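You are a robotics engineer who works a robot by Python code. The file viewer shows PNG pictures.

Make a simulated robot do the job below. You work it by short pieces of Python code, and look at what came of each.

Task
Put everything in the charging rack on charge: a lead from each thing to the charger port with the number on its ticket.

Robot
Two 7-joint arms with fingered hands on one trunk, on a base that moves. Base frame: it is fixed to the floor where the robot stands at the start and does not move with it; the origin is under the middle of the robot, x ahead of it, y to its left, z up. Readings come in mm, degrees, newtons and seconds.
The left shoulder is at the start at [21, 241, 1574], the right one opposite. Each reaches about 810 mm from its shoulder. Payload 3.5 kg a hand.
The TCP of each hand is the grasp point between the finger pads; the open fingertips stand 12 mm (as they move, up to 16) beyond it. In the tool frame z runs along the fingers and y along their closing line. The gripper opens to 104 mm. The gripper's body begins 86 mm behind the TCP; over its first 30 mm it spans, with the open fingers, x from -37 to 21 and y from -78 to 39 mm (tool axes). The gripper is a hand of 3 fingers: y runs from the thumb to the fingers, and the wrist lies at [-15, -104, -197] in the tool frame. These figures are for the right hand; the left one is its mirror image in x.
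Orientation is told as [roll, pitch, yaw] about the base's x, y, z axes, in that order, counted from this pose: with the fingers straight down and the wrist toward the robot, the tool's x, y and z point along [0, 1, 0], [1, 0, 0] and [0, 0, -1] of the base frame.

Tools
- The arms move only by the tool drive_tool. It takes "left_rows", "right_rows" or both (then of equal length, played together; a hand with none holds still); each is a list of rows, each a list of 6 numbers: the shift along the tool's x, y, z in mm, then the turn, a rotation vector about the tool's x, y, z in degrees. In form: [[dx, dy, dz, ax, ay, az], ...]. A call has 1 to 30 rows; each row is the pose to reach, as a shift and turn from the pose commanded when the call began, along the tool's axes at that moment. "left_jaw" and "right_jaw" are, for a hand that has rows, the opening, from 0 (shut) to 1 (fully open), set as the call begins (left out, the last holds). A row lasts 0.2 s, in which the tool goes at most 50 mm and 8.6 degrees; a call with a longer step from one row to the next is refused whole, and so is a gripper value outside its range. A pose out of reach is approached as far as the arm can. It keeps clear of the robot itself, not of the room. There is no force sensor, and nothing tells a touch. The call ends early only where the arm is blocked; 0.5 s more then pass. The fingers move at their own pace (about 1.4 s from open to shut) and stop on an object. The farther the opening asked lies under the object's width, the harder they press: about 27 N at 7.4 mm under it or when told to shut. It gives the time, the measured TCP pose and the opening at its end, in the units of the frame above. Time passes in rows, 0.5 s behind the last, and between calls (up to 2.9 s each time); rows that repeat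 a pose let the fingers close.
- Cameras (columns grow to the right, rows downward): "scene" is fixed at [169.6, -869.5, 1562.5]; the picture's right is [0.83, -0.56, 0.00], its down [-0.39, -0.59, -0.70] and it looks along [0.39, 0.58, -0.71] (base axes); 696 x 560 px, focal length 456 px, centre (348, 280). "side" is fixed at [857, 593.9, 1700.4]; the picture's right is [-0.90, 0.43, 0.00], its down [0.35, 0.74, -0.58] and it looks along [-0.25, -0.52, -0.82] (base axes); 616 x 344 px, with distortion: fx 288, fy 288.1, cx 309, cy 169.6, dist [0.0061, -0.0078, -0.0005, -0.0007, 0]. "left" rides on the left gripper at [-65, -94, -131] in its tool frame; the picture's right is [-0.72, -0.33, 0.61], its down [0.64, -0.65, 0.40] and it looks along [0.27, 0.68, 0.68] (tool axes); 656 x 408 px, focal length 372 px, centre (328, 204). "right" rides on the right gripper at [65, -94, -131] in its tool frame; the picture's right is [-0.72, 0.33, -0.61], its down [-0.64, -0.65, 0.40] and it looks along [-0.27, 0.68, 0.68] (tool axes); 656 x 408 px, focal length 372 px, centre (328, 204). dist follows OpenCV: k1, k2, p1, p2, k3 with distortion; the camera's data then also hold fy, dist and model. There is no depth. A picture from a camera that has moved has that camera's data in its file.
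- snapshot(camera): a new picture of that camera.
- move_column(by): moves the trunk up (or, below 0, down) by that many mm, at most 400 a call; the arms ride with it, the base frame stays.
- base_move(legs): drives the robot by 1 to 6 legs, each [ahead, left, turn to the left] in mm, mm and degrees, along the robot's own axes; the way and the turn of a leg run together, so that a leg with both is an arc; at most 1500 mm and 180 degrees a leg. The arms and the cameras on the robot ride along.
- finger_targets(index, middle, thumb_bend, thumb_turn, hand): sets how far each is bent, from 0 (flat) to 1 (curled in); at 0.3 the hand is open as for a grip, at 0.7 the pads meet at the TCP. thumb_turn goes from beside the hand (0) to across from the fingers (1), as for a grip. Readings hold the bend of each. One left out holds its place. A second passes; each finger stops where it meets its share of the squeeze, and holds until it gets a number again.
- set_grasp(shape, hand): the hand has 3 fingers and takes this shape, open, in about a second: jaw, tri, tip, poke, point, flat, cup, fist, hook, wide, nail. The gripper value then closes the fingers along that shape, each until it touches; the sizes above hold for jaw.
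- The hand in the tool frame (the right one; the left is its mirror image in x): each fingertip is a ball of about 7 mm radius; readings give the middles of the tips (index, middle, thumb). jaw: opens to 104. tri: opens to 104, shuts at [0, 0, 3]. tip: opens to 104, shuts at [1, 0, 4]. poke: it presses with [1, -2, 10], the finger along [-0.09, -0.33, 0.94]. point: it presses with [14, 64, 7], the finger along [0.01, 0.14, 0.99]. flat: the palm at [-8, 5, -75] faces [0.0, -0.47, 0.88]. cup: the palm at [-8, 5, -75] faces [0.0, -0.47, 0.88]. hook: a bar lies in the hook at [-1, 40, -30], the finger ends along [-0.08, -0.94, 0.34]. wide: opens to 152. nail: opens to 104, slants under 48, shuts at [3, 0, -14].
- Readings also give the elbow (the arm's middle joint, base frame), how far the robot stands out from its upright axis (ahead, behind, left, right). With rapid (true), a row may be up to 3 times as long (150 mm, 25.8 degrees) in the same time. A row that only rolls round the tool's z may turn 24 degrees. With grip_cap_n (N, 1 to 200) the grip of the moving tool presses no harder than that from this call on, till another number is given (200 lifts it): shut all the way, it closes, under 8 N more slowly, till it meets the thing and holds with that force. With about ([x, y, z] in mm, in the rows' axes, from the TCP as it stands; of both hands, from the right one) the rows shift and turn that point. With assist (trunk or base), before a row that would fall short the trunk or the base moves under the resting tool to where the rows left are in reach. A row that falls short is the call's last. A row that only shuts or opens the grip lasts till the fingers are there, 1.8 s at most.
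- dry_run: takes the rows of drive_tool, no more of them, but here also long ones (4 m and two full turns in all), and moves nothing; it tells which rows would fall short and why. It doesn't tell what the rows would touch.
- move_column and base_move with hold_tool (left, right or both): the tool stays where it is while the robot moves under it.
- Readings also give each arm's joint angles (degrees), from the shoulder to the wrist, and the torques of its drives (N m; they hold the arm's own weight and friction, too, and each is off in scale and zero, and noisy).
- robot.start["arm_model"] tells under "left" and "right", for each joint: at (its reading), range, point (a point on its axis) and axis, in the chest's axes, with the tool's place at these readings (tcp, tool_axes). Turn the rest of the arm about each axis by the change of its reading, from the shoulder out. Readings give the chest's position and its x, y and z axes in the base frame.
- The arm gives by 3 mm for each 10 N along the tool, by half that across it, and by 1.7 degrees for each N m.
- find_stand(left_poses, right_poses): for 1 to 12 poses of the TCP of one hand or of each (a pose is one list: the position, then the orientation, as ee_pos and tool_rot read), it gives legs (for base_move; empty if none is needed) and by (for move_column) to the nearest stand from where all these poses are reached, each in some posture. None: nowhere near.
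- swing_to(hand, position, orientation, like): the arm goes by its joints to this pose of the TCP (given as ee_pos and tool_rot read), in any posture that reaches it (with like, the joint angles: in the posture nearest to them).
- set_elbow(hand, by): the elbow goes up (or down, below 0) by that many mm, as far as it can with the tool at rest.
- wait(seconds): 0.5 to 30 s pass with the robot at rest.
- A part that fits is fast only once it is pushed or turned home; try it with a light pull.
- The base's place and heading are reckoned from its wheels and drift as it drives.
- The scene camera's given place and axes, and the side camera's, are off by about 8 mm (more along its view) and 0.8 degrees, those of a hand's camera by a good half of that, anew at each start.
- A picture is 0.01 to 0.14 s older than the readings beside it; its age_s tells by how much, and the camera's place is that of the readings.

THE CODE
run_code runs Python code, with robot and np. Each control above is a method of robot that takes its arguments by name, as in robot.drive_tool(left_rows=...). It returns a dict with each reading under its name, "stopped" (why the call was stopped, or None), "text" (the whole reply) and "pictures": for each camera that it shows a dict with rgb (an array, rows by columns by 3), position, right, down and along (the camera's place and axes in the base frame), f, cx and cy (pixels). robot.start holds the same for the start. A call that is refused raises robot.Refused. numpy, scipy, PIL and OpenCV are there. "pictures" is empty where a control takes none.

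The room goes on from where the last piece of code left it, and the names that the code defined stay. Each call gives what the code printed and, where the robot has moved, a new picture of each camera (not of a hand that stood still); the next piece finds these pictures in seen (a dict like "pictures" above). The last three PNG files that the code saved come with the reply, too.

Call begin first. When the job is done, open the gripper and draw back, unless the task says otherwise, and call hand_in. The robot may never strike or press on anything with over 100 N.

Request:
begin()

```text
The code runs in /workdir/runs/start0.
time: 0.0
left_ee_pos: [279.8, -51.3, 1099.6]
left_tool_rot: [0.1, 0.0, 0.0]
left_opening: 103.7
left_shape: jaw
left_bend: [0.3, 0.3, 0.3, 0.97]
left_fingertips: [[-6.8, 58.5, 3.2], [10.8, 59.3, 4.1], [-0.4, -59.2, 1.6]]
left_joint angles: [9.2, 2.5, -69.4, 99.4, -25.1, -87.0, 68.6]
left_joint torques: [5.03, -5.38, 0.95, 4.74, -0.47, 0.3, 0.02]
left_elbow: [78.1, 226.5, 1274.8]
right_ee_pos: [336.5, -347.5, 1077.7]
right_tool_rot: [0.0, 0.0, 0.0]
right_opening: 103.7
right_shape: jaw
right_bend: [0.3, 0.3, 0.3, 0.97]
right_fingertips: [[6.8, 57.7, 2.6], [-11.3, 59.0, 4.2], [-0.5, -58.4, 2.2]]
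right_joint angles: [-19.7, 38.0, -6.1, 108.6, 19.7, -46.8, 22.2]
right_joint torques: [2.14, 7.4, 4.19, 3.21, -0.11, 0.79, 0.07]
right_elbow: [-33.8, -422.6, 1336.6]
trunk travel left (down, up): [-668.0, 86.0]
robot x, y, heading: [-1.9, -1.0, -0.1]
stands out: [413.0, 240.0, 303.0, 496.0]
chest position: [1.1, 0.4, 1574.0]
chest axes: [[1.0, 0.0, -0.0016], [0.0, 1.0, 0.0], [0.0016, 0.0, 1.0]]
at 0 s; pictures: scene, right, left, side
```

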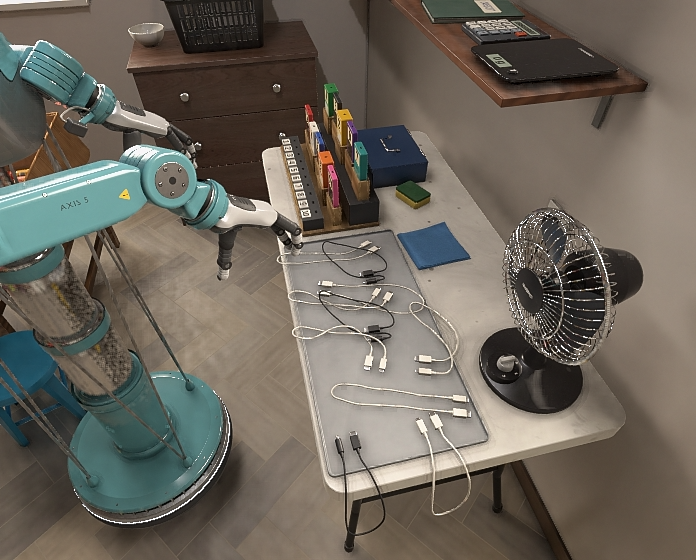

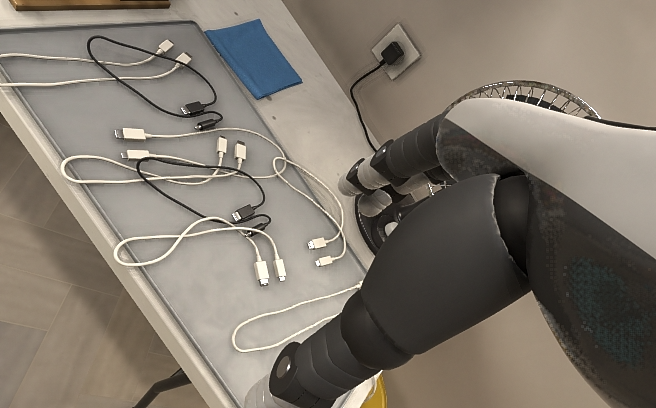

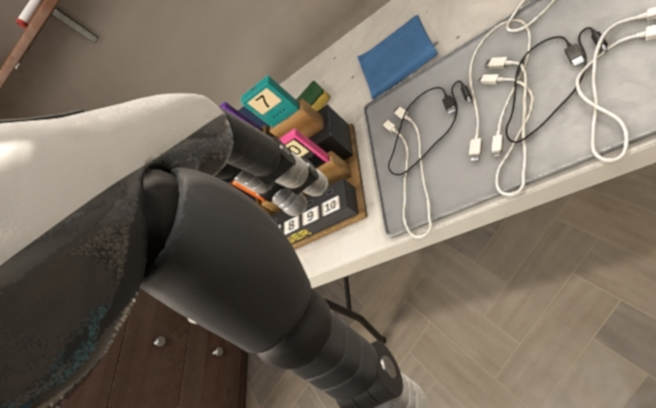

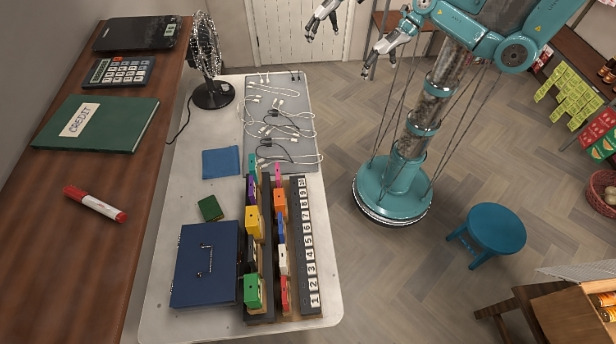

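```python
from PIL import Image
import cv2, json
print(robot.start.keys())
for k,v in robot.start['pictures'].items():
    print(k,{kk:vv for kk,vv in v.items() if kk!='rgb'})
print(json.dumps(robot.start['arm_model']))
def crop(p,box,s,name):
    im=Image.fromarray(p['rgb'] if isinstance(p,dict) else p).crop(box)
    im=im.resize((int(im.width*s),int(im.height*s)),Image.LANCZOS); im.save(name); return im
P0=robot.start['pictures']
crop(P0['scene'],(250,70,450,260),5,'a.png')
crop(P0['side'],(200,150,360,340),5,'b.png')
crop(P0['scene'],(260,220,510,550),4,'c.png')
```

```text
dict_keys(['stopped', 'text', 'time', 'left_ee_pos', 'left_tool_rot', 'left_opening', 'left_shape', 'left_bend', 'left_fingertips', 'left_joint angles', 'left_joint torques', 'left_elbow', 'right_ee_pos', 'right_tool_rot', 'right_opening', 'right_shape', 'right_bend', 'right_fingertips', 'right_joint angles', 'right_joint torques', 'right_elbow', 'trunk travel left (down, up)', 'robot x, y, heading', 'stands out', 'chest position', 'chest axes', 'pictures', 'arm_model'])
scene {'position': array([ 169.6, -869.5, 1562.5]), 'right': array([ 0.8319, -0.555 ,  0.    ]), 'down': array([-0.3949, -0.5919, -0.7026]), 'along': array([ 0.3899,  0.5845, -0.7116]), 'f': 455.5, 'cx': 348.0, 'cy': 280.0, 'age_s': 0.05}
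right {'position': array([ 243.2, -283. , 1209.1]), 'right': array([ 0.327 , -0.7181,  0.6143]), 'down': array([-0.6511, -0.6424, -0.4043]), 'along': array([ 0.685 , -0.2678, -0.6776]), 'f': 372.5, 'cx': 328.0, 'cy': 204.0, 'age_s': 0.035}
left {'position': array([ 185.9, -114.5, 1232. ]), 'right': array([-0.325 , -0.7189, -0.6144]), 'down': array([-0.6531,  0.6405, -0.404 ]), 'along': array([ 0.6839,  0.2699, -0.6778]), 'f': 372.5, 'cx': 328.0, 'cy': 204.0, 'age_s': 0.036}
side {'position': array([ 857. ,  593.9, 1700.4]), 'right': array([-0.9018,  0.4322,  0.    ]), 'down': array([ 0.3533,  0.7372, -0.576 ]), 'along': array([-0.2489, -0.5194, -0.8175]), 'f': 288.0, 'cx': 309.0, 'cy': 169.6, 'fy': 288.1, 'dist': array([ 0.0061, -0.0078, -0.0005, -0.0007,  0.    ]), 'model': 'radial', 'age_s': 0.052}
{"left": {"at": [9.25, 2.45, -69.41, 99.44, -25.12, -87.03, 68.57], "range": [[-66.0, 170.0], [-23.0, 147.0], [-147.0, 147.0], [2.0, 144.0], [-164.0, 164.0], [-115.0, 115.0], [-172.0, 172.0]], "point": [[20.0, 173.5, 0.0], [20.0, 240.5, 0.0], [34.5, 244.4, -89.2], [78.6, 226.6, -296.9], [113.5, 140.5, -308.9], [174.6, -35.4, -275.1], [207.7, -35.4, -318.9]], "axis": [[0.0, -1.0, 0.0], [0.987, 0.0, 0.1607], [-0.1606, -0.0428, 0.9861], [-0.9215, -0.3513, -0.1653], [-0.3224, 0.9296, -0.1786], [-0.7425, -0.3653, -0.5615], [-0.6031, -0.0002, 0.7976]], "slides": [false, false, false, false, false, false, false], "tcp": [279.3, -50.5, -472.1], "tool_axes": [[0.0, 1.0, 0.0002], [1.0, 0.0, 0.0017], [0.0017, 0.0002, -1.0]]}, "right": {"at": [-19.68, 37.99, -6.14, 108.59, 19.74, -46.78, 22.2], "range": [[-66.0, 170.0], [-23.0, 147.0], [-147.0, 147.0], [2.0, 144.0], [-164.0, 164.0], [-115.0, 115.0], [-172.0, 172.0]], "point": [[20.0, -173.5, 0.0], [20.0, -240.5, 0.0], [-4.0, -296.2, -67.1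], [-33.8, -423.8, -235.2], [52.1, -415.1, -271.5], [232.1, -362.9, -297.9], [265.3, -362.9, -341.8]], "axis": [[0.0, -1.0, 0.0], [-0.9416, 0.0, 0.3368], [-0.2654, -0.6156, -0.742], [0.3068, -0.7836, 0.5403], [0.9509, 0.2761, -0.1395], [0.3023, -0.9255, 0.2283], [0.603, 0.0002, -0.7977]], "slides": [false, false, false, false, false, false, false], "tcp": [336.8, -347.8, -495.0], "tool_axes": [[-0.001, 1.0, -0.0005], [1.0, 0.001, 0.0015], [0.0015, -0.0005, -1.0]]}}
at 0 s; pictures: a.png, b.png, c.png
```

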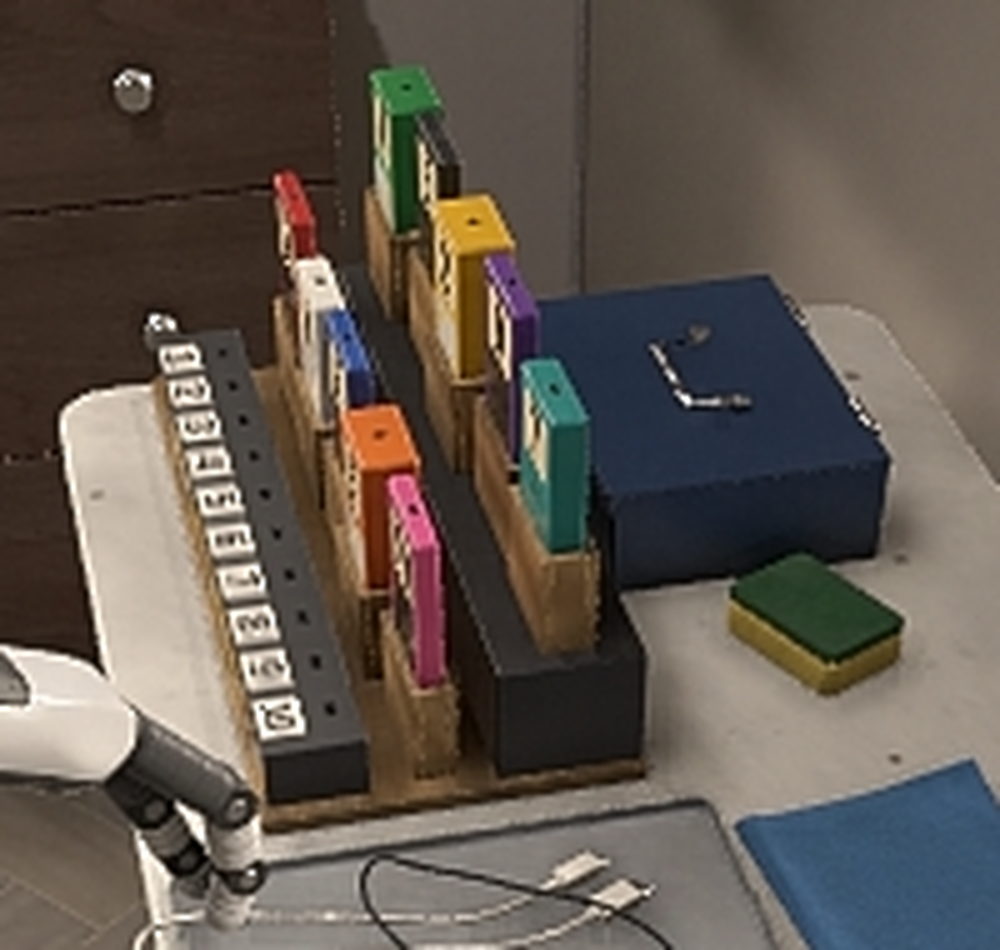

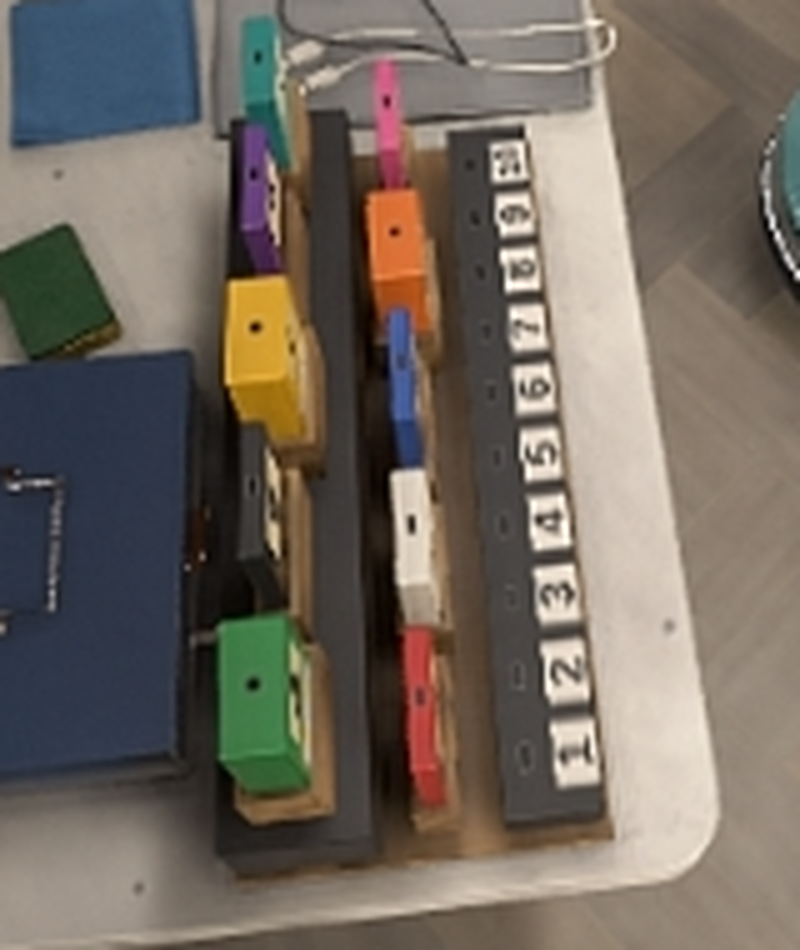

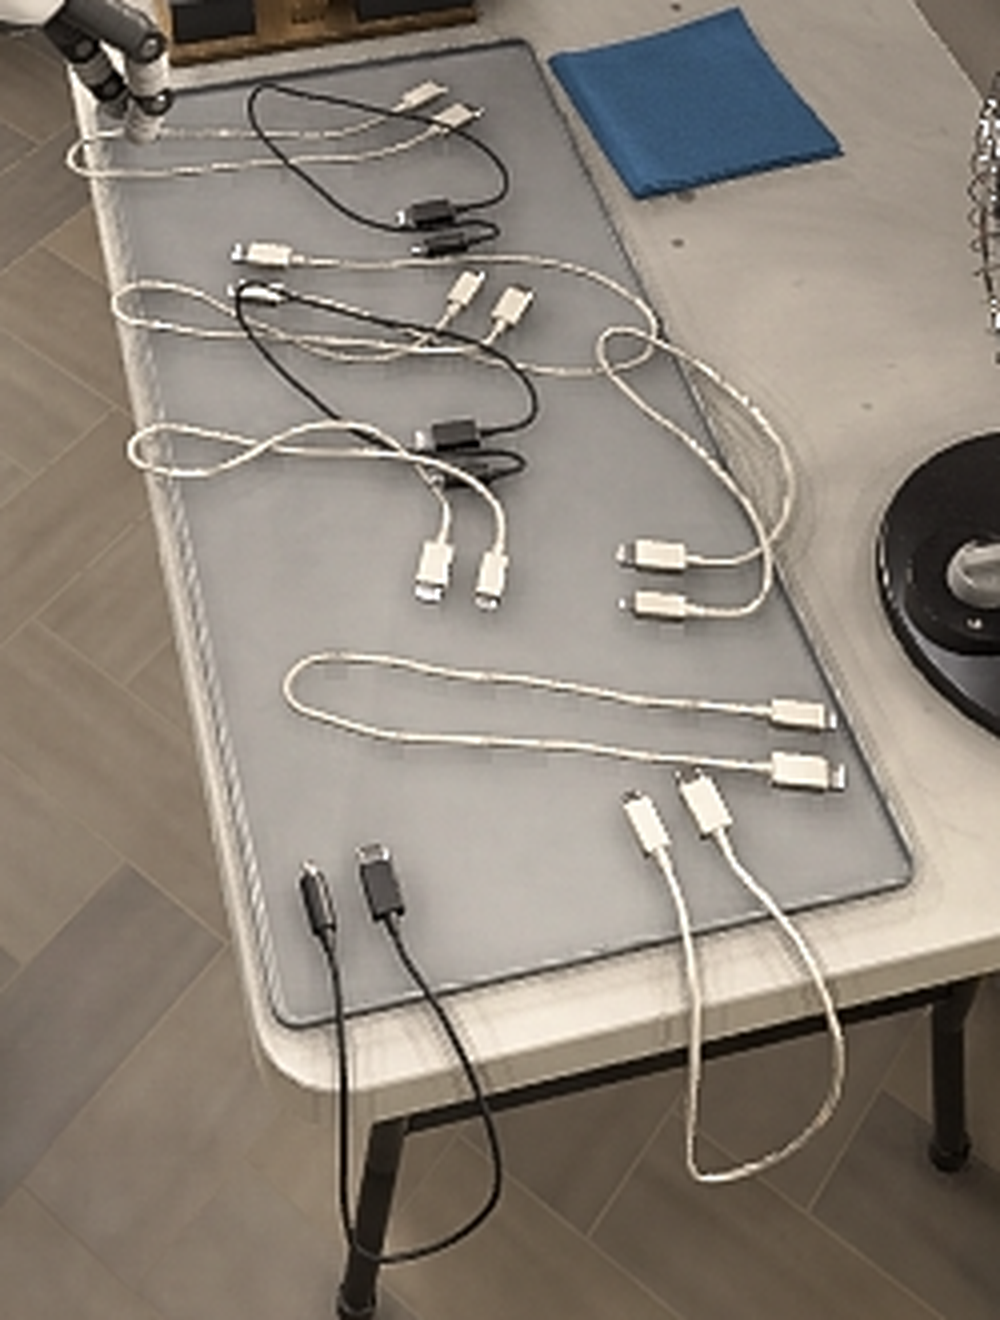

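```python
from scipy.spatial.transform import Rotation as Rot
from scipy.optimize import least_squares
from PIL import ImageDraw
np.set_printoptions(precision=1,suppress=True,linewidth=160)
R0=np.array([[0,1,0],[1,0,0],[0,0,-1.]]).T
def rpy2R(r): return Rot.from_euler('xyz',r,degrees=True).as_matrix()@R0
def R2rpy(R): return Rot.from_matrix(R@R0.T).as_euler('xyz',degrees=True)
def ray(p,u,v):
    if 'dist' in p:
        K=np.array([[p['f'],0,p['cx']],[0,p['fy'],p['cy']],[0,0,1]])
        x,y=cv2.undistortPoints(np.array([[[u,v]]],float),K,p['dist'])[0,0]
    else: x,y=(u-p['cx'])/p['f'],(v-p['cy'])/p['f']
    d=p['along']+x*p['right']+y*p['down']; return np.array(p['position'],float),d/np.linalg.norm(d)
def proj(p,X):
    X=np.asarray(X,float); d=X-p['position']
    z=d@p['along']
    return np.stack([p['cx']+p['f']*(d@p['right'])/z,p['cy']+p['f']*(d@p['down'])/z],-1)
def onz(p,u,v,z):
    o,d=ray(p,u,v); return o+d*(z-o[2])/d[2]
def tri(obs):
    A=np.zeros((3,3));b=np.zeros(3)
    rs=[ray(*o) for o in obs]
    for o,d in rs:
        M=np.eye(3)-np.outer(d,d);A+=M;b+=M@o
    X=np.linalg.solve(A,b)
    return X,[round(float(np.linalg.norm(np.cross(X-o,d))),1) for o,d in rs]
sc,sd=P0['scene'],P0['side']
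pts={'green':((406,87),(253,684)),'yellow':((473,222),(255,327)),'teal':((553,385),(258,57)),'orange':((380,434),(394,232)),'pink':((413,510),(387,102)),'white':((319,280),(411,525)),'p1':((222,353),(525,757)),'p10':((331,709),(470,165))}
for k,(a,b) in pts.items():
    print(k,tri([(sc,250+a[0]/5,70+a[1]/5),(sd,200+b[0]/5,150+b[1]/5)]))
# cloth corners
print(tri([(sc,397.5,235),(sd,239.5,175)]), tri([(sc,397.5,235),(P0['right'],204,31),(P0['left'],373,99)]))
print(tri([(sc,470,258.5),(P0['right'],303,81),(P0['left'],419,15)]))
```

```text
green (array([921.1, 372.4, 960.8]), [10.9, 10.9])
yellow (array([855.3, 191.1, 960.9]), [8.6, 8.6])
teal (array([789.3,  11.7, 961.3]), [6.6, 6.6])
orange (array([750.8, 127.9, 889.5]), [7.9, 7.9])
pink (array([717.1,  37.6, 898.9]), [6.9, 6.9])
white (array([815.9, 308.9, 887.9]), [9.7, 9.7])
p1 (array([803.4, 430.4, 788.4]), [10.8, 10.8])
p10 (array([662.5,  42.1, 788. ]), [6.8, 6.8])
(array([ 832.3, -119.1,  736.3]), [5.0, 5.0]) (array([ 845.5, -106.8,  727.8]), [4.1, 10.1, 6.4])
(array([ 946.3, -296.6,  731.5]), [4.1, 10.6, 6.6])
at 0 s; pictures: none, as the robot has not moved
```

```python
import time, os
print(os.cpu_count())
for n,(u,v) in {'tabFL':(262,150),'tabFR':(325,490),'tabBR':(627,425),'trayFR':(329,477),'trayBR':(489,440),'trayBL':(392,230),'trayFL':(281,243),'fan':(531,369)}.items():
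    print(n,onz(sc,u,v,735))
print('shelf',tri([(sc,501,96),(sd,96,17)]))
for n,(u,v) in {'stool':(495,226)}.items(): print(n,onz(sd,u,v,300))
print('dresser',onz(sc,128,67,850),onz(sc,316,55,850), onz(sc,160,200,0))
help(robot.drive_tool)
```

```text
2
tabFL [729.1 520.1 735. ]
tabFR [ 302.1 -598.1  735. ]
tabBR [ 854.2 -819.8  735. ]
trayFR [ 319.9 -582.9  735. ]
trayBR [ 608.8 -692.7  735. ]
trayBL [839.5 -92.4 735. ]
trayFL [548.4  33.5 735. ]
fan [ 800.3 -629.8  735. ]
shelf (array([ 977.5, -308.5, 1243.7]), [90.6, 90.6])
stool [-290.4  449.9  300. ]
dresser [ 491.  1231.1  850. ] [1198.7  920.6  850. ] [ 477.5 1567.8    0. ]
Help on function call in module __main__:

call(**given)
at 0 s; pictures: none, as the robot has not moved
```

```python
TH=-20.5
RT=Rot.from_euler('z',TH,degrees=True).as_matrix()   # table->base
S={}; LOG=[]
def upd(r):
    for k,v in r.items():
        if k not in('pictures','text'): S[k]=v
    if r.get('stopped'): print('STOPPED:',r['stopped'])
    return r
upd(robot.start)
def pose(h):
    return RT.T@np.array(S[h+'_ee_pos']), RT.T@rpy2R(S[h+'_tool_rot'])
def toT(p):
    q=dict(p)
    for k in('position','right','down','along'): q[k]=RT.T@np.array(p[k],float)
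    return q
def wpose(p,R): return [float(x) for x in RT@np.array(p,float)],[float(x) for x in R2rpy(RT@R)]
def rv(axis,deg):
    a=np.array(axis,float); return Rot.from_rotvec(a/np.linalg.norm(a)*np.radians(deg)).as_matrix()
def rows_for(p0,Ra,way,step=40,ang=7.5):
    rows=[];pp,RR=p0,Ra
    for p,R in way:
        p=np.array(p,float)
        w=Rot.from_matrix(RR.T@R).as_rotvec()
        n=int(max(1,np.ceil(np.linalg.norm(p-pp)/step),np.ceil(np.degrees(np.linalg.norm(w))/ang)))
        for i in range(1,n+1):
            pi=pp+(p-pp)*i/n; Ri=RR@Rot.from_rotvec(w*i/n).as_matrix()
            rows.append((pi,Ri))
        pp,RR=p,R
    return rows
def rel(p0,Ra,poses):
    return [[float(x) for x in list(Ra.T@(p-p0))+list(np.degrees(Rot.from_matrix(Ra.T@R).as_rotvec()))] for p,R in poses]
def go(h,p=None,R=None,step=40,ang=7.5,jaw=None,way=None,**kw):
    p0,Ra=pose(h)
    if way is None: way=[(p0 if p is None else p,Ra if R is None else R)]
    ps=rows_for(p0,Ra,way,step,ang)
    while ps:
        p0,Ra=pose(h)
        a={h+'_rows':rel(p0,Ra,ps[:30])}
        if jaw is not None: a[h+'_jaw']=jaw
        r=upd(robot.drive_tool(**a,**kw)); ps=ps[30:]
        if r['stopped']: break
    p1,R1=pose(h)
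    e=np.linalg.norm(p1-way[-1][0]); ea=np.degrees(Rot.from_matrix(R1.T@way[-1][1]).magnitude())
    if e>3 or ea>2: print('go err',h,round(e,1),round(ea,1))
    return r
def dry(h,way):
    p0,Ra=pose(h)
    return robot.dry_run(**{h+'_rows':rel(p0,Ra,[(np.array(p,float),R) for p,R in way])})['text']
def snap(c):
    r=robot.snapshot(camera=c); upd(r)
    q=toT(r['pictures'][c])
    if c in('left','right'): q['tool']=pose(c); q['hand']=c
    return q
def stat():
    b=S['robot x, y, heading']; print('base',(RT.T@np.array([b[0],b[1],0]))[:2],round(b[2]-TH,1),'chest',RT.T@np.array(S['chest position']),'t',S['time'])
    for h in('left','right'):
        p,R=pose(h); print(h,p,'rpy',R2rpy(R),'open',S[h+'_opening'],'q',S[h+'_joint angles'],'elb',RT.T@np.array(S[h+'_elbow']))
r=upd(robot.base_move(legs=[[0,0,TH]])); print(r['text']); stat()
r=robot.snapshot(camera='right'); print(r['text'], r.keys())
```

```text
time: 1.6
left_ee_pos: [243.4, -145.8, 1100.7]
left_tool_rot: [0.0, 0.0, -20.5]
left_opening: 103.7
left_shape: jaw
left_bend: [0.3, 0.3, 0.3, 0.97]
left_fingertips: [[-6.8, 58.5, 3.2], [10.8, 59.3, 4.1], [-0.4, -59.2, 1.6]]
left_joint angles: [9.3, 2.4, -69.4, 99.4, -25.1, -87.0, 68.6]
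left_joint torques: [4.95, -4.91, 1.1, 4.96, -0.44, 0.35, 0.03]
left_elbow: [151.4, 185.7, 1275.8]
right_ee_pos: [193.4, -444.2, 1077.5]
right_tool_rot: [0.0, 0.0, -20.6]
right_opening: 103.7
right_shape: jaw
right_bend: [0.3, 0.3, 0.3, 0.97]
right_fingertips: [[6.8, 57.7, 2.6], [-11.3, 59.0, 4.2], [-0.5, -58.4, 2.2]]
right_joint angles: [-19.7, 38.0, -6.1, 108.6, 19.8, -46.7, 22.2]
right_joint torques: [2.71, 6.96, 4.06, 3.19, -0.21, 0.68, 0.1]
right_elbow: [-180.6, -386.6, 1338.4]
trunk travel left (down, up): [-668.0, 86.0]
robot x, y, heading: [-1.3, -2.9, -20.5]
stands out: [413.0, 240.0, 304.0, 496.0]
chest position: [1.4, 0.3, 1574.0]
chest axes: [[0.9361, -0.3518, -0.0018], [0.3518, 0.9361, -0.0002], [0.0018, -0.0005, 1.0]]
base [-0.2 -3.2] 0.0 chest [   1.2    0.8 1574. ] t 1.6
left [ 279.   -51.3 1100.7] rpy [0. 0. 0.] open 103.7 q [9.3, 2.4, -69.4, 99.4, -25.1, -87.0, 68.6] elb [  76.8  227.  1275.8]
right [ 336.7 -348.3 1077.5] rpy [ 0.   0.  -0.1] open 103.7 q [-19.7, 38.0, -6.1, 108.6, 19.8, -46.7, 22.2] elb [ -33.8 -425.4 1338.4]
taken dict_keys(['stopped', 'text', 'taken', 'pictures'])
at 2 s; pictures: scene, right, left, side
```

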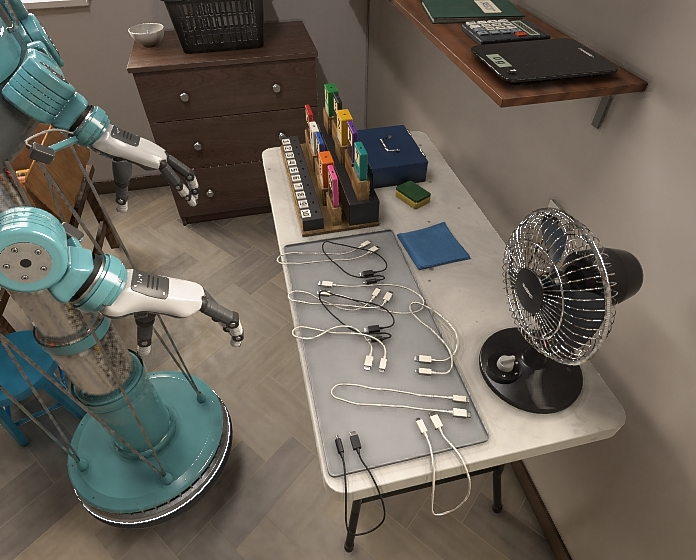

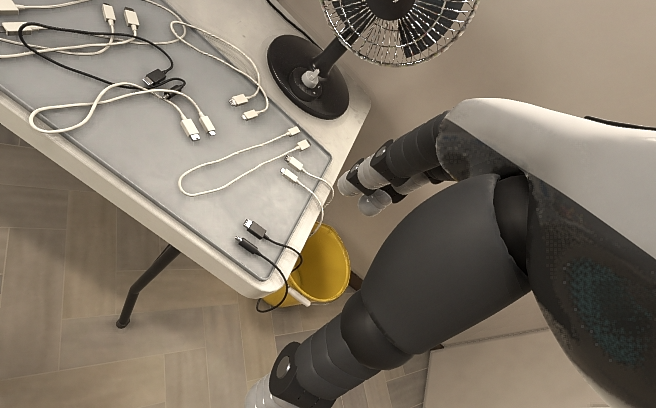

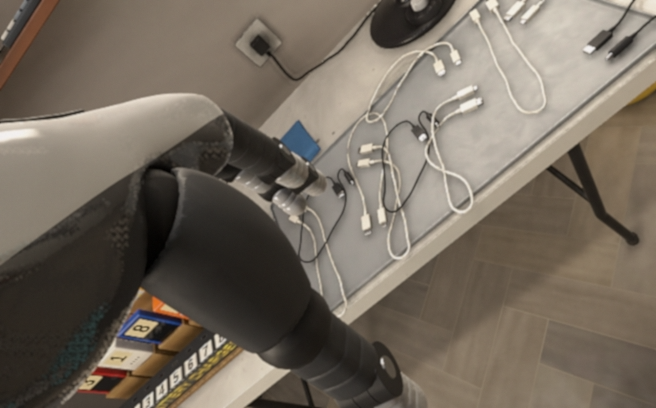

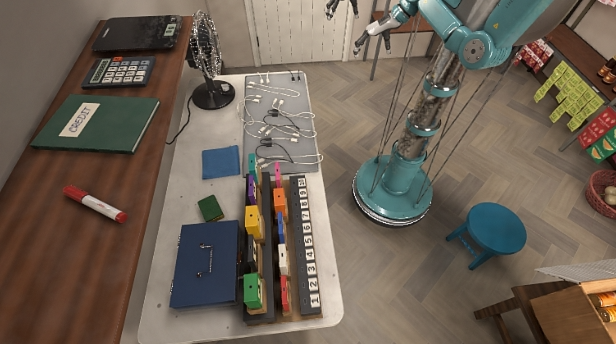

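```python
r=upd(robot.move_column(by=-150,hold_tool='both')); print(r['text']); stat()
CAMT={}
for h in('left','right'):
    q=snap(h); p,R=q['tool']
    CAMT[h]=(R.T@(q['position']-p), R.T@np.stack([q['right'],q['down'],q['along']],1))
    with np.printoptions(precision=4): print(h,CAMT[h], q['f'])
```

```text
time: 2.2
left_ee_pos: [243.1, -145.8, 1101.0]
left_tool_rot: [0.0, 0.0, -20.5]
left_opening: 103.7
left_shape: jaw
left_bend: [0.3, 0.3, 0.3, 0.97]
left_fingertips: [[-6.8, 58.5, 3.2], [10.8, 59.3, 4.1], [-0.4, -59.2, 1.6]]
left_joint angles: [9.3, 2.4, -69.3, 100.1, -25.1, -87.6, 68.2]
left_joint torques: [5.14, -5.85, 1.06, 4.41, -0.49, 0.38, 0.04]
left_elbow: [151.3, 184.6, 1273.5]
left hand out of reach, approached as far as the arm can: row 1
right_ee_pos: [193.3, -444.3, 1077.8]
right_tool_rot: [-0.1, 0.0, -20.6]
right_opening: 103.7
right_shape: jaw
right_bend: [0.3, 0.3, 0.3, 0.97]
right_fingertips: [[6.8, 57.7, 2.6], [-11.3, 59.0, 4.2], [-0.5, -58.4, 2.2]]
right_joint angles: [-19.8, 38.2, -5.9, 109.3, 19.9, -47.3, 22.4]
right_joint torques: [2.42, 7.91, 4.2, 2.87, -0.1, 0.88, 0.08]
right_elbow: [-181.6, -387.1, 1335.7]
trunk travel left (down, up): [-662.0, 92.0]
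robot x, y, heading: [-1.3, -2.9, -20.5]
stands out: [413.0, 240.0, 303.0, 497.0]
chest position: [1.1, -0.8, 1570.4]
chest axes: [[0.936, -0.3521, -0.0018], [0.3521, 0.936, 0.0], [0.0017, -0.0006, 1.0]]
base [-0.2 -3.2] 0.0 chest [   1.3   -0.4 1570.4] t 2.2
left [ 278.8  -51.4 1101. ] rpy [0. 0. 0.] open 103.7 q [9.3, 2.4, -69.3, 100.1, -25.1, -87.6, 68.2] elb [  77.1  225.9 1273.5]
right [ 336.7 -348.5 1077.8] rpy [-0.1  0.  -0.1] open 103.7 q [-19.8, 38.2, -5.9, 109.3, 19.9, -47.3, 22.4] elb [ -34.5 -426.2 1335.7]
left (array([ -62.8518,  -95.0053, -131.3   ]), array([[-0.7188,  0.6418,  0.2673],
       [-0.3272, -0.6515,  0.6844],
       [ 0.6134,  0.4046,  0.6783]])) 372.5
right (array([  64.6884,  -95.017 , -132.8131]), array([[-0.72  , -0.6404, -0.2672],
       [ 0.3266, -0.6524,  0.6838],
       [-0.6122,  0.4051,  0.6791]])) 372.5
at 2 s; pictures: scene, side
```

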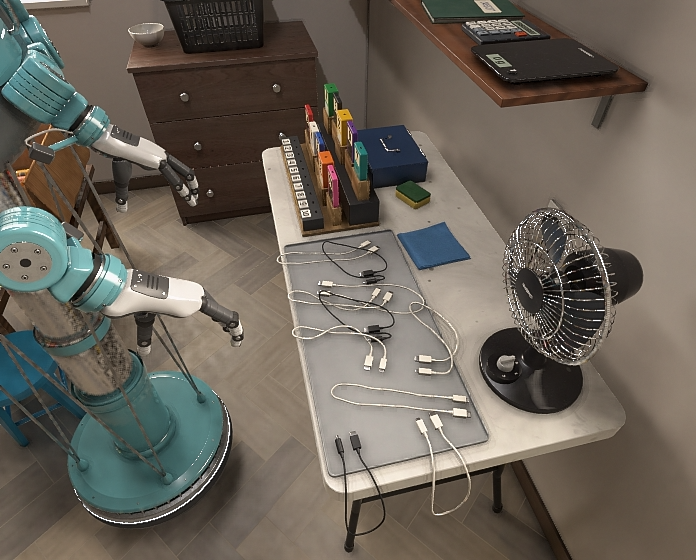

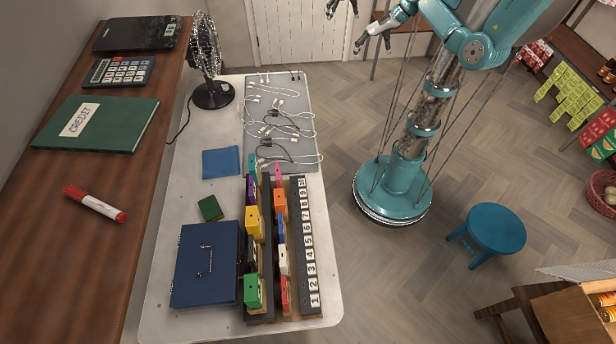

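```python
go('left',[370,250,1150],R0); go('right',[370,-280,1150],R0); stat()
r=upd(robot.move_column(by=-250)); print(r['text']); stat()
```

```text
go err right 3.3 0.2
base [-0.2 -3.2] 0.0 chest [   0.4    1.3 1567.2] t 5.4
left [ 370.2  250.2 1150.4] rpy [0. 0. 0.] open 103.7 q [8.9, 52.3, -41.9, 122.5, 12.9, -66.4, 57.1] elb [  74.5  467.  1373.3]
right [ 368.7 -278.1 1152.3] rpy [-0.2  0.  -0.1] open 103.7 q [-8.7, 33.3, -10.9, 122.0, 14.8, -69.5, 27.0] elb [  10.  -402.2 1310.9]
time: 9.0
left_ee_pos: [434.1, 103.1, 900.2]
left_tool_rot: [0.0, 0.0, -20.5]
left_opening: 103.7
left_shape: jaw
left_bend: [0.3, 0.3, 0.3, 0.97]
left_fingertips: [[-6.8, 58.5, 3.2], [10.8, 59.3, 4.1], [-0.4, -59.2, 1.6]]
left_joint angles: [-1.9, 43.4, -25.7, 125.9, 10.4, -69.4, 44.7]
left_joint torques: [4.69, 4.61, 3.28, 3.8, -0.37, 0.6, 0.02]
left_elbow: [198.2, 394.8, 1089.9]
right_ee_pos: [248.2, -391.3, 901.3]
right_tool_rot: [-0.1, -0.1, -20.6]
right_opening: 103.7
right_shape: jaw
right_bend: [0.3, 0.3, 0.3, 0.97]
right_fingertips: [[6.8, 57.7, 2.6], [-11.3, 59.0, 4.2], [-0.5, -58.4, 2.2]]
right_joint angles: [-10.3, 31.1, -7.6, 125.2, 13.8, -69.7, 24.6]
right_joint torques: [2.76, 5.21, 3.02, 3.34, -0.31, 0.94, 0.05]
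right_elbow: [-131.2, -370.5, 1056.0]
trunk travel left (down, up): [-412.0, 342.0]
robot x, y, heading: [-1.3, -2.9, -20.5]
stands out: [446.0, 240.0, 514.0, 464.0]
chest position: [18.8, -6.6, 1318.5]
chest axes: [[0.9345, -0.3516, -0.0553], [0.3521, 0.936, 0.0], [0.0518, -0.0195, 0.9985]]
base [-0.2 -3.2] 0.0 chest [  19.9    0.4 1318.5] t 9.0
left [370.5 248.6 900.2] rpy [0. 0. 0.] open 103.7 q [-1.9, 43.4, -25.7, 125.9, 10.4, -69.4, 44.7] elb [  47.4  439.2 1089.9]
right [ 369.5 -279.6  901.3] rpy [-0.1 -0.1 -0.1] open 103.7 q [-10.3, 31.1, -7.6, 125.2, 13.8, -69.7, 24.6] elb [   6.9 -393.  1056. ]
at 9 s; pictures: scene, right, left, side
```

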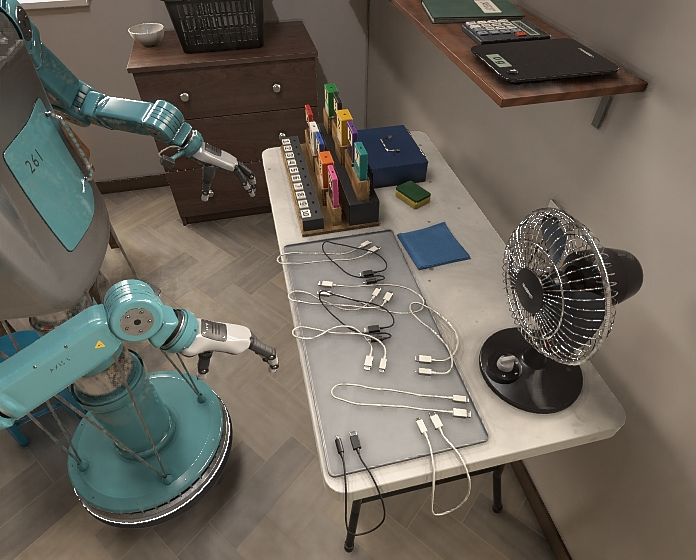

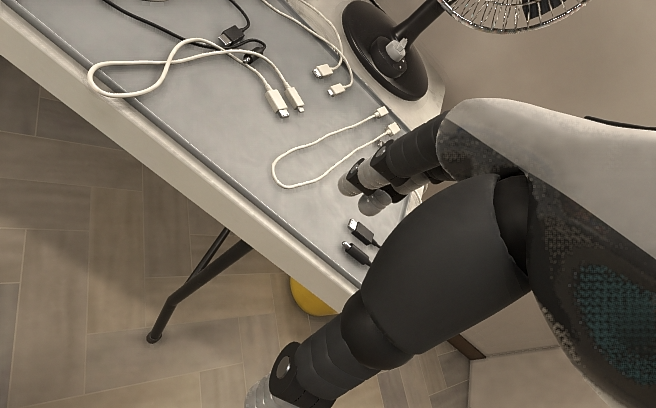

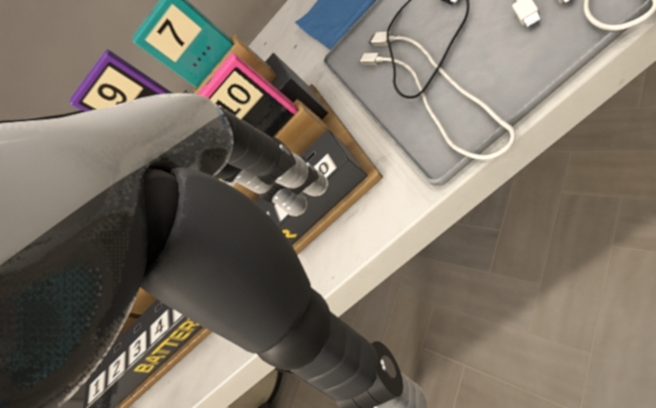

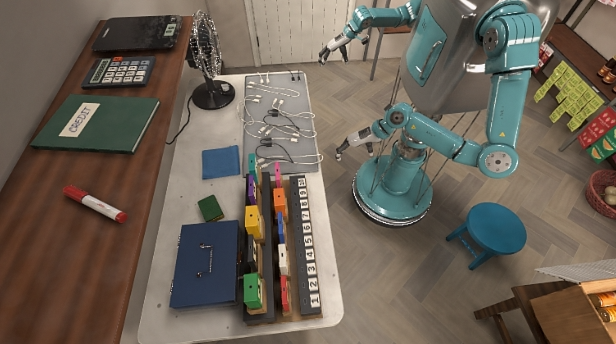

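```python
AM=robot.start['arm_model']
def chest():
    return RT.T@np.array(S['chest position']), RT.T@np.array(S['chest axes']).T
def fk(h,q,ch=None,full=False):
    m=AM[h]; cp,cR=chest() if ch is None else ch
    R=np.eye(3);t=np.zeros(3);pts=[];axs=[]
    for i in range(7):
        a=np.array(m['axis'][i]);a=a/np.linalg.norm(a);pt=np.array(m['point'][i])
        pts.append(cp+cR@(R@pt+t));axs.append(cR@R@a)
        th=np.radians(q[i]-m['at'][i]);K=np.array([[0,-a[2],a[1]],[a[2],0,-a[0]],[-a[1],a[0],0]])
        Ri=np.eye(3)+np.sin(th)*K+(1-np.cos(th))*K@K
        t=t+R@(pt-Ri@pt);R=R@Ri
    p=cp+cR@(R@np.array(m['tcp'])+t);Rt=cR@R@np.array(m['tool_axes']).T
    return (p,Rt,np.array(pts),np.array(axs)) if full else (p,Rt)
for h in('left','right'):
    p,R=fk(h,S[h+'_joint angles']);print(p,R2rpy(R),pose(h)[0])
def look_pose(h,target,dist,vdir,pix=(200,160),yref=(1,0,0)):
    # tool pose with the target seen at pix along world direction vdir; tool y as near yref as may be
    c,Rc=CAMT[h]
    if h=='left': pix=(656-pix[0],pix[1])
    d=Rc@np.array([(pix[0]-328)/372.5,(pix[1]-204)/372.5,1]);d/=np.linalg.norm(d)
    v=np.array(vdir,float);v/=np.linalg.norm(v)
    R=Rot.align_vectors([v,np.array(yref,float)],[d,[0,1,0]],weights=[np.inf,1])[0].as_matrix()
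    return np.array(target,float)-v*dist-R@c,R
go('left',[370,300,1060],R0); go('right',[400,-280,960],R0)
upd(robot.base_move(legs=[[140,0,0]])); stat()
p,R=look_pose('right',[600,-380,735],260,[0.25,0,-1]);print(p,R2rpy(R)); print(dry('right',[(p,R)]))
```

```text
[370.6 250.8 901.2] [-0.  -0.  -0.1] [370.5 248.6 900.2]
[ 369.7 -279.9  902.1] [ 0.  -0.  -0.1] [ 369.5 -279.6  901.3]
base [144.7   2.7] -0.2 chest [ 164.1    0.7 1318. ] t 12.5
left [ 513.9  299.9 1060.9] rpy [-0.1  0.2 -0.2] open 104.0 q [6.1, 59.3, -5.4, 142.0, 41.1, -87.1, 45.0] elb [ 217.8  499.6 1163. ]
right [ 545.  -278.7  959.2] rpy [ 0.   0.1 -0.2] open 103.8 q [0.8, 32.1, -7.5, 127.6, 19.2, -82.0, 24.5] elb [ 196.9 -396.5 1058.9]
[ 572.9 -453.3  831.7] [-3.8 23.5  0. ]
every row is in reach
right fingertips at the last pose, as now bent (base frame): [[426.0, -637.0, 806.0], [421.0, -654.0, 806.0], [324.0, -606.0, 854.0]]
at 12 s; pictures: scene, right, left, side
```

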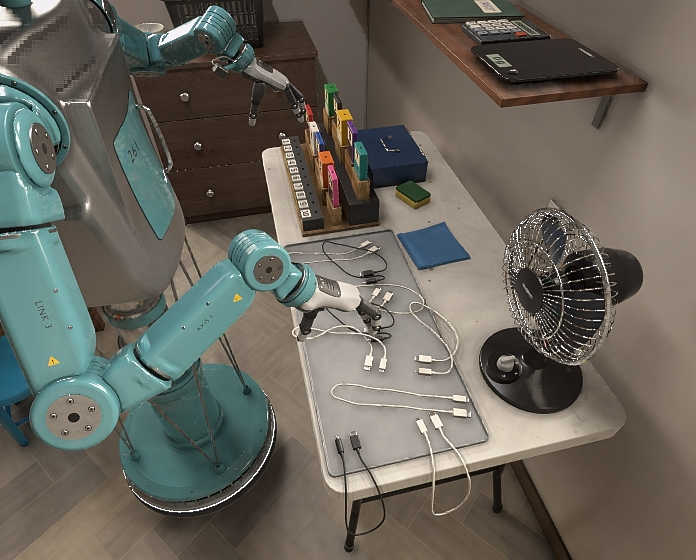

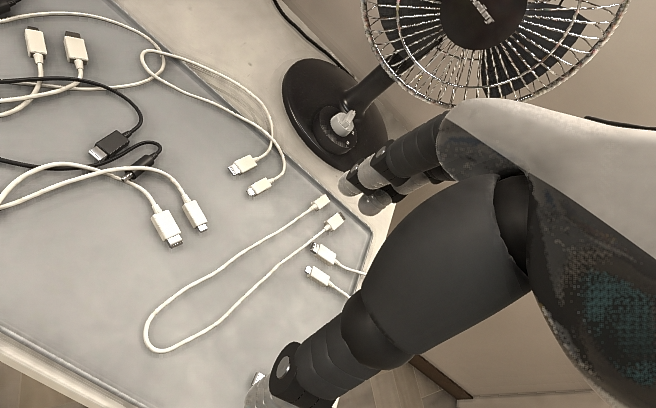

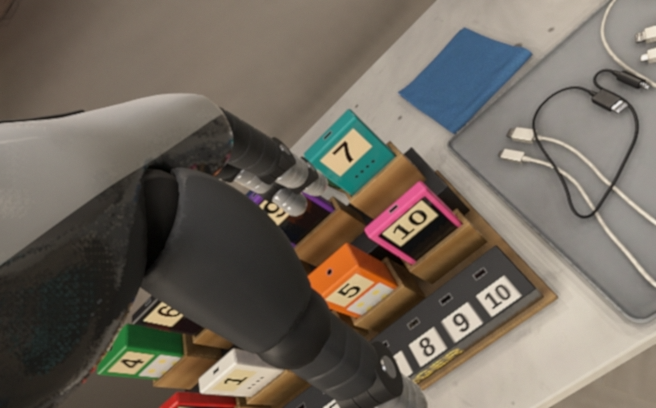

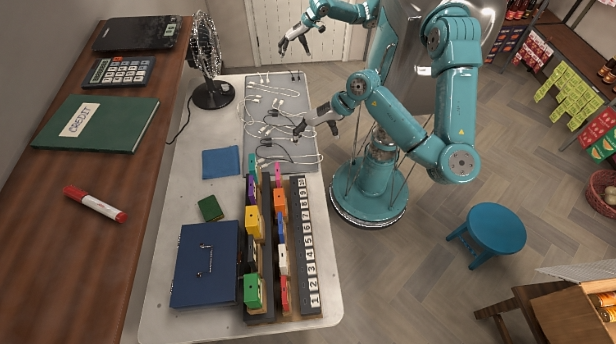

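```python
IM={}
IM['a0']=snap('right')
def save(p,name,s=2):
    Image.fromarray(p['rgb']).resize((int(p['rgb'].shape[1]*s),int(p['rgb'].shape[0]*s)),Image.LANCZOS).save(name)
p,R=look_pose('right',[620,-380,735],320,[0.25,0,-1]); go('right',p,R); IM['a1']=snap('right')
p,R=look_pose('right',[640,-160,735],320,[0.25,0,-1]); go('right',p,R); IM['a2']=snap('right')
p,R=look_pose('right',[640,60,735],330,[0.25,0.2,-1]); go('right',p,R); IM['a3']=snap('right')
stat()
save(IM['a1'],'a.png');save(IM['a2'],'b.png');save(IM['a3'],'c.png')
```

```text
base [144.6   2.8] -0.2 chest [ 161.5    1.  1317.4] t 17.0
left [ 510.7  299.9 1062.3] rpy [ 0.  -0.1 -0.2] open 104.0 q [6.1, 59.3, -5.3, 142.1, 41.2, -87.2, 45.1] elb [ 217.8  499.6 1163. ]
right [595.7 -44.8 881. ] rpy [ 8.4 23.4  4.9] open 103.8 q [35.2, 6.9, -41.4, 81.0, 23.4, -86.0, 38.9] elb [ 358.2 -256.6 1073.4]
at 17 s; pictures: scene, right, side, a.png, b.png, c.png
```

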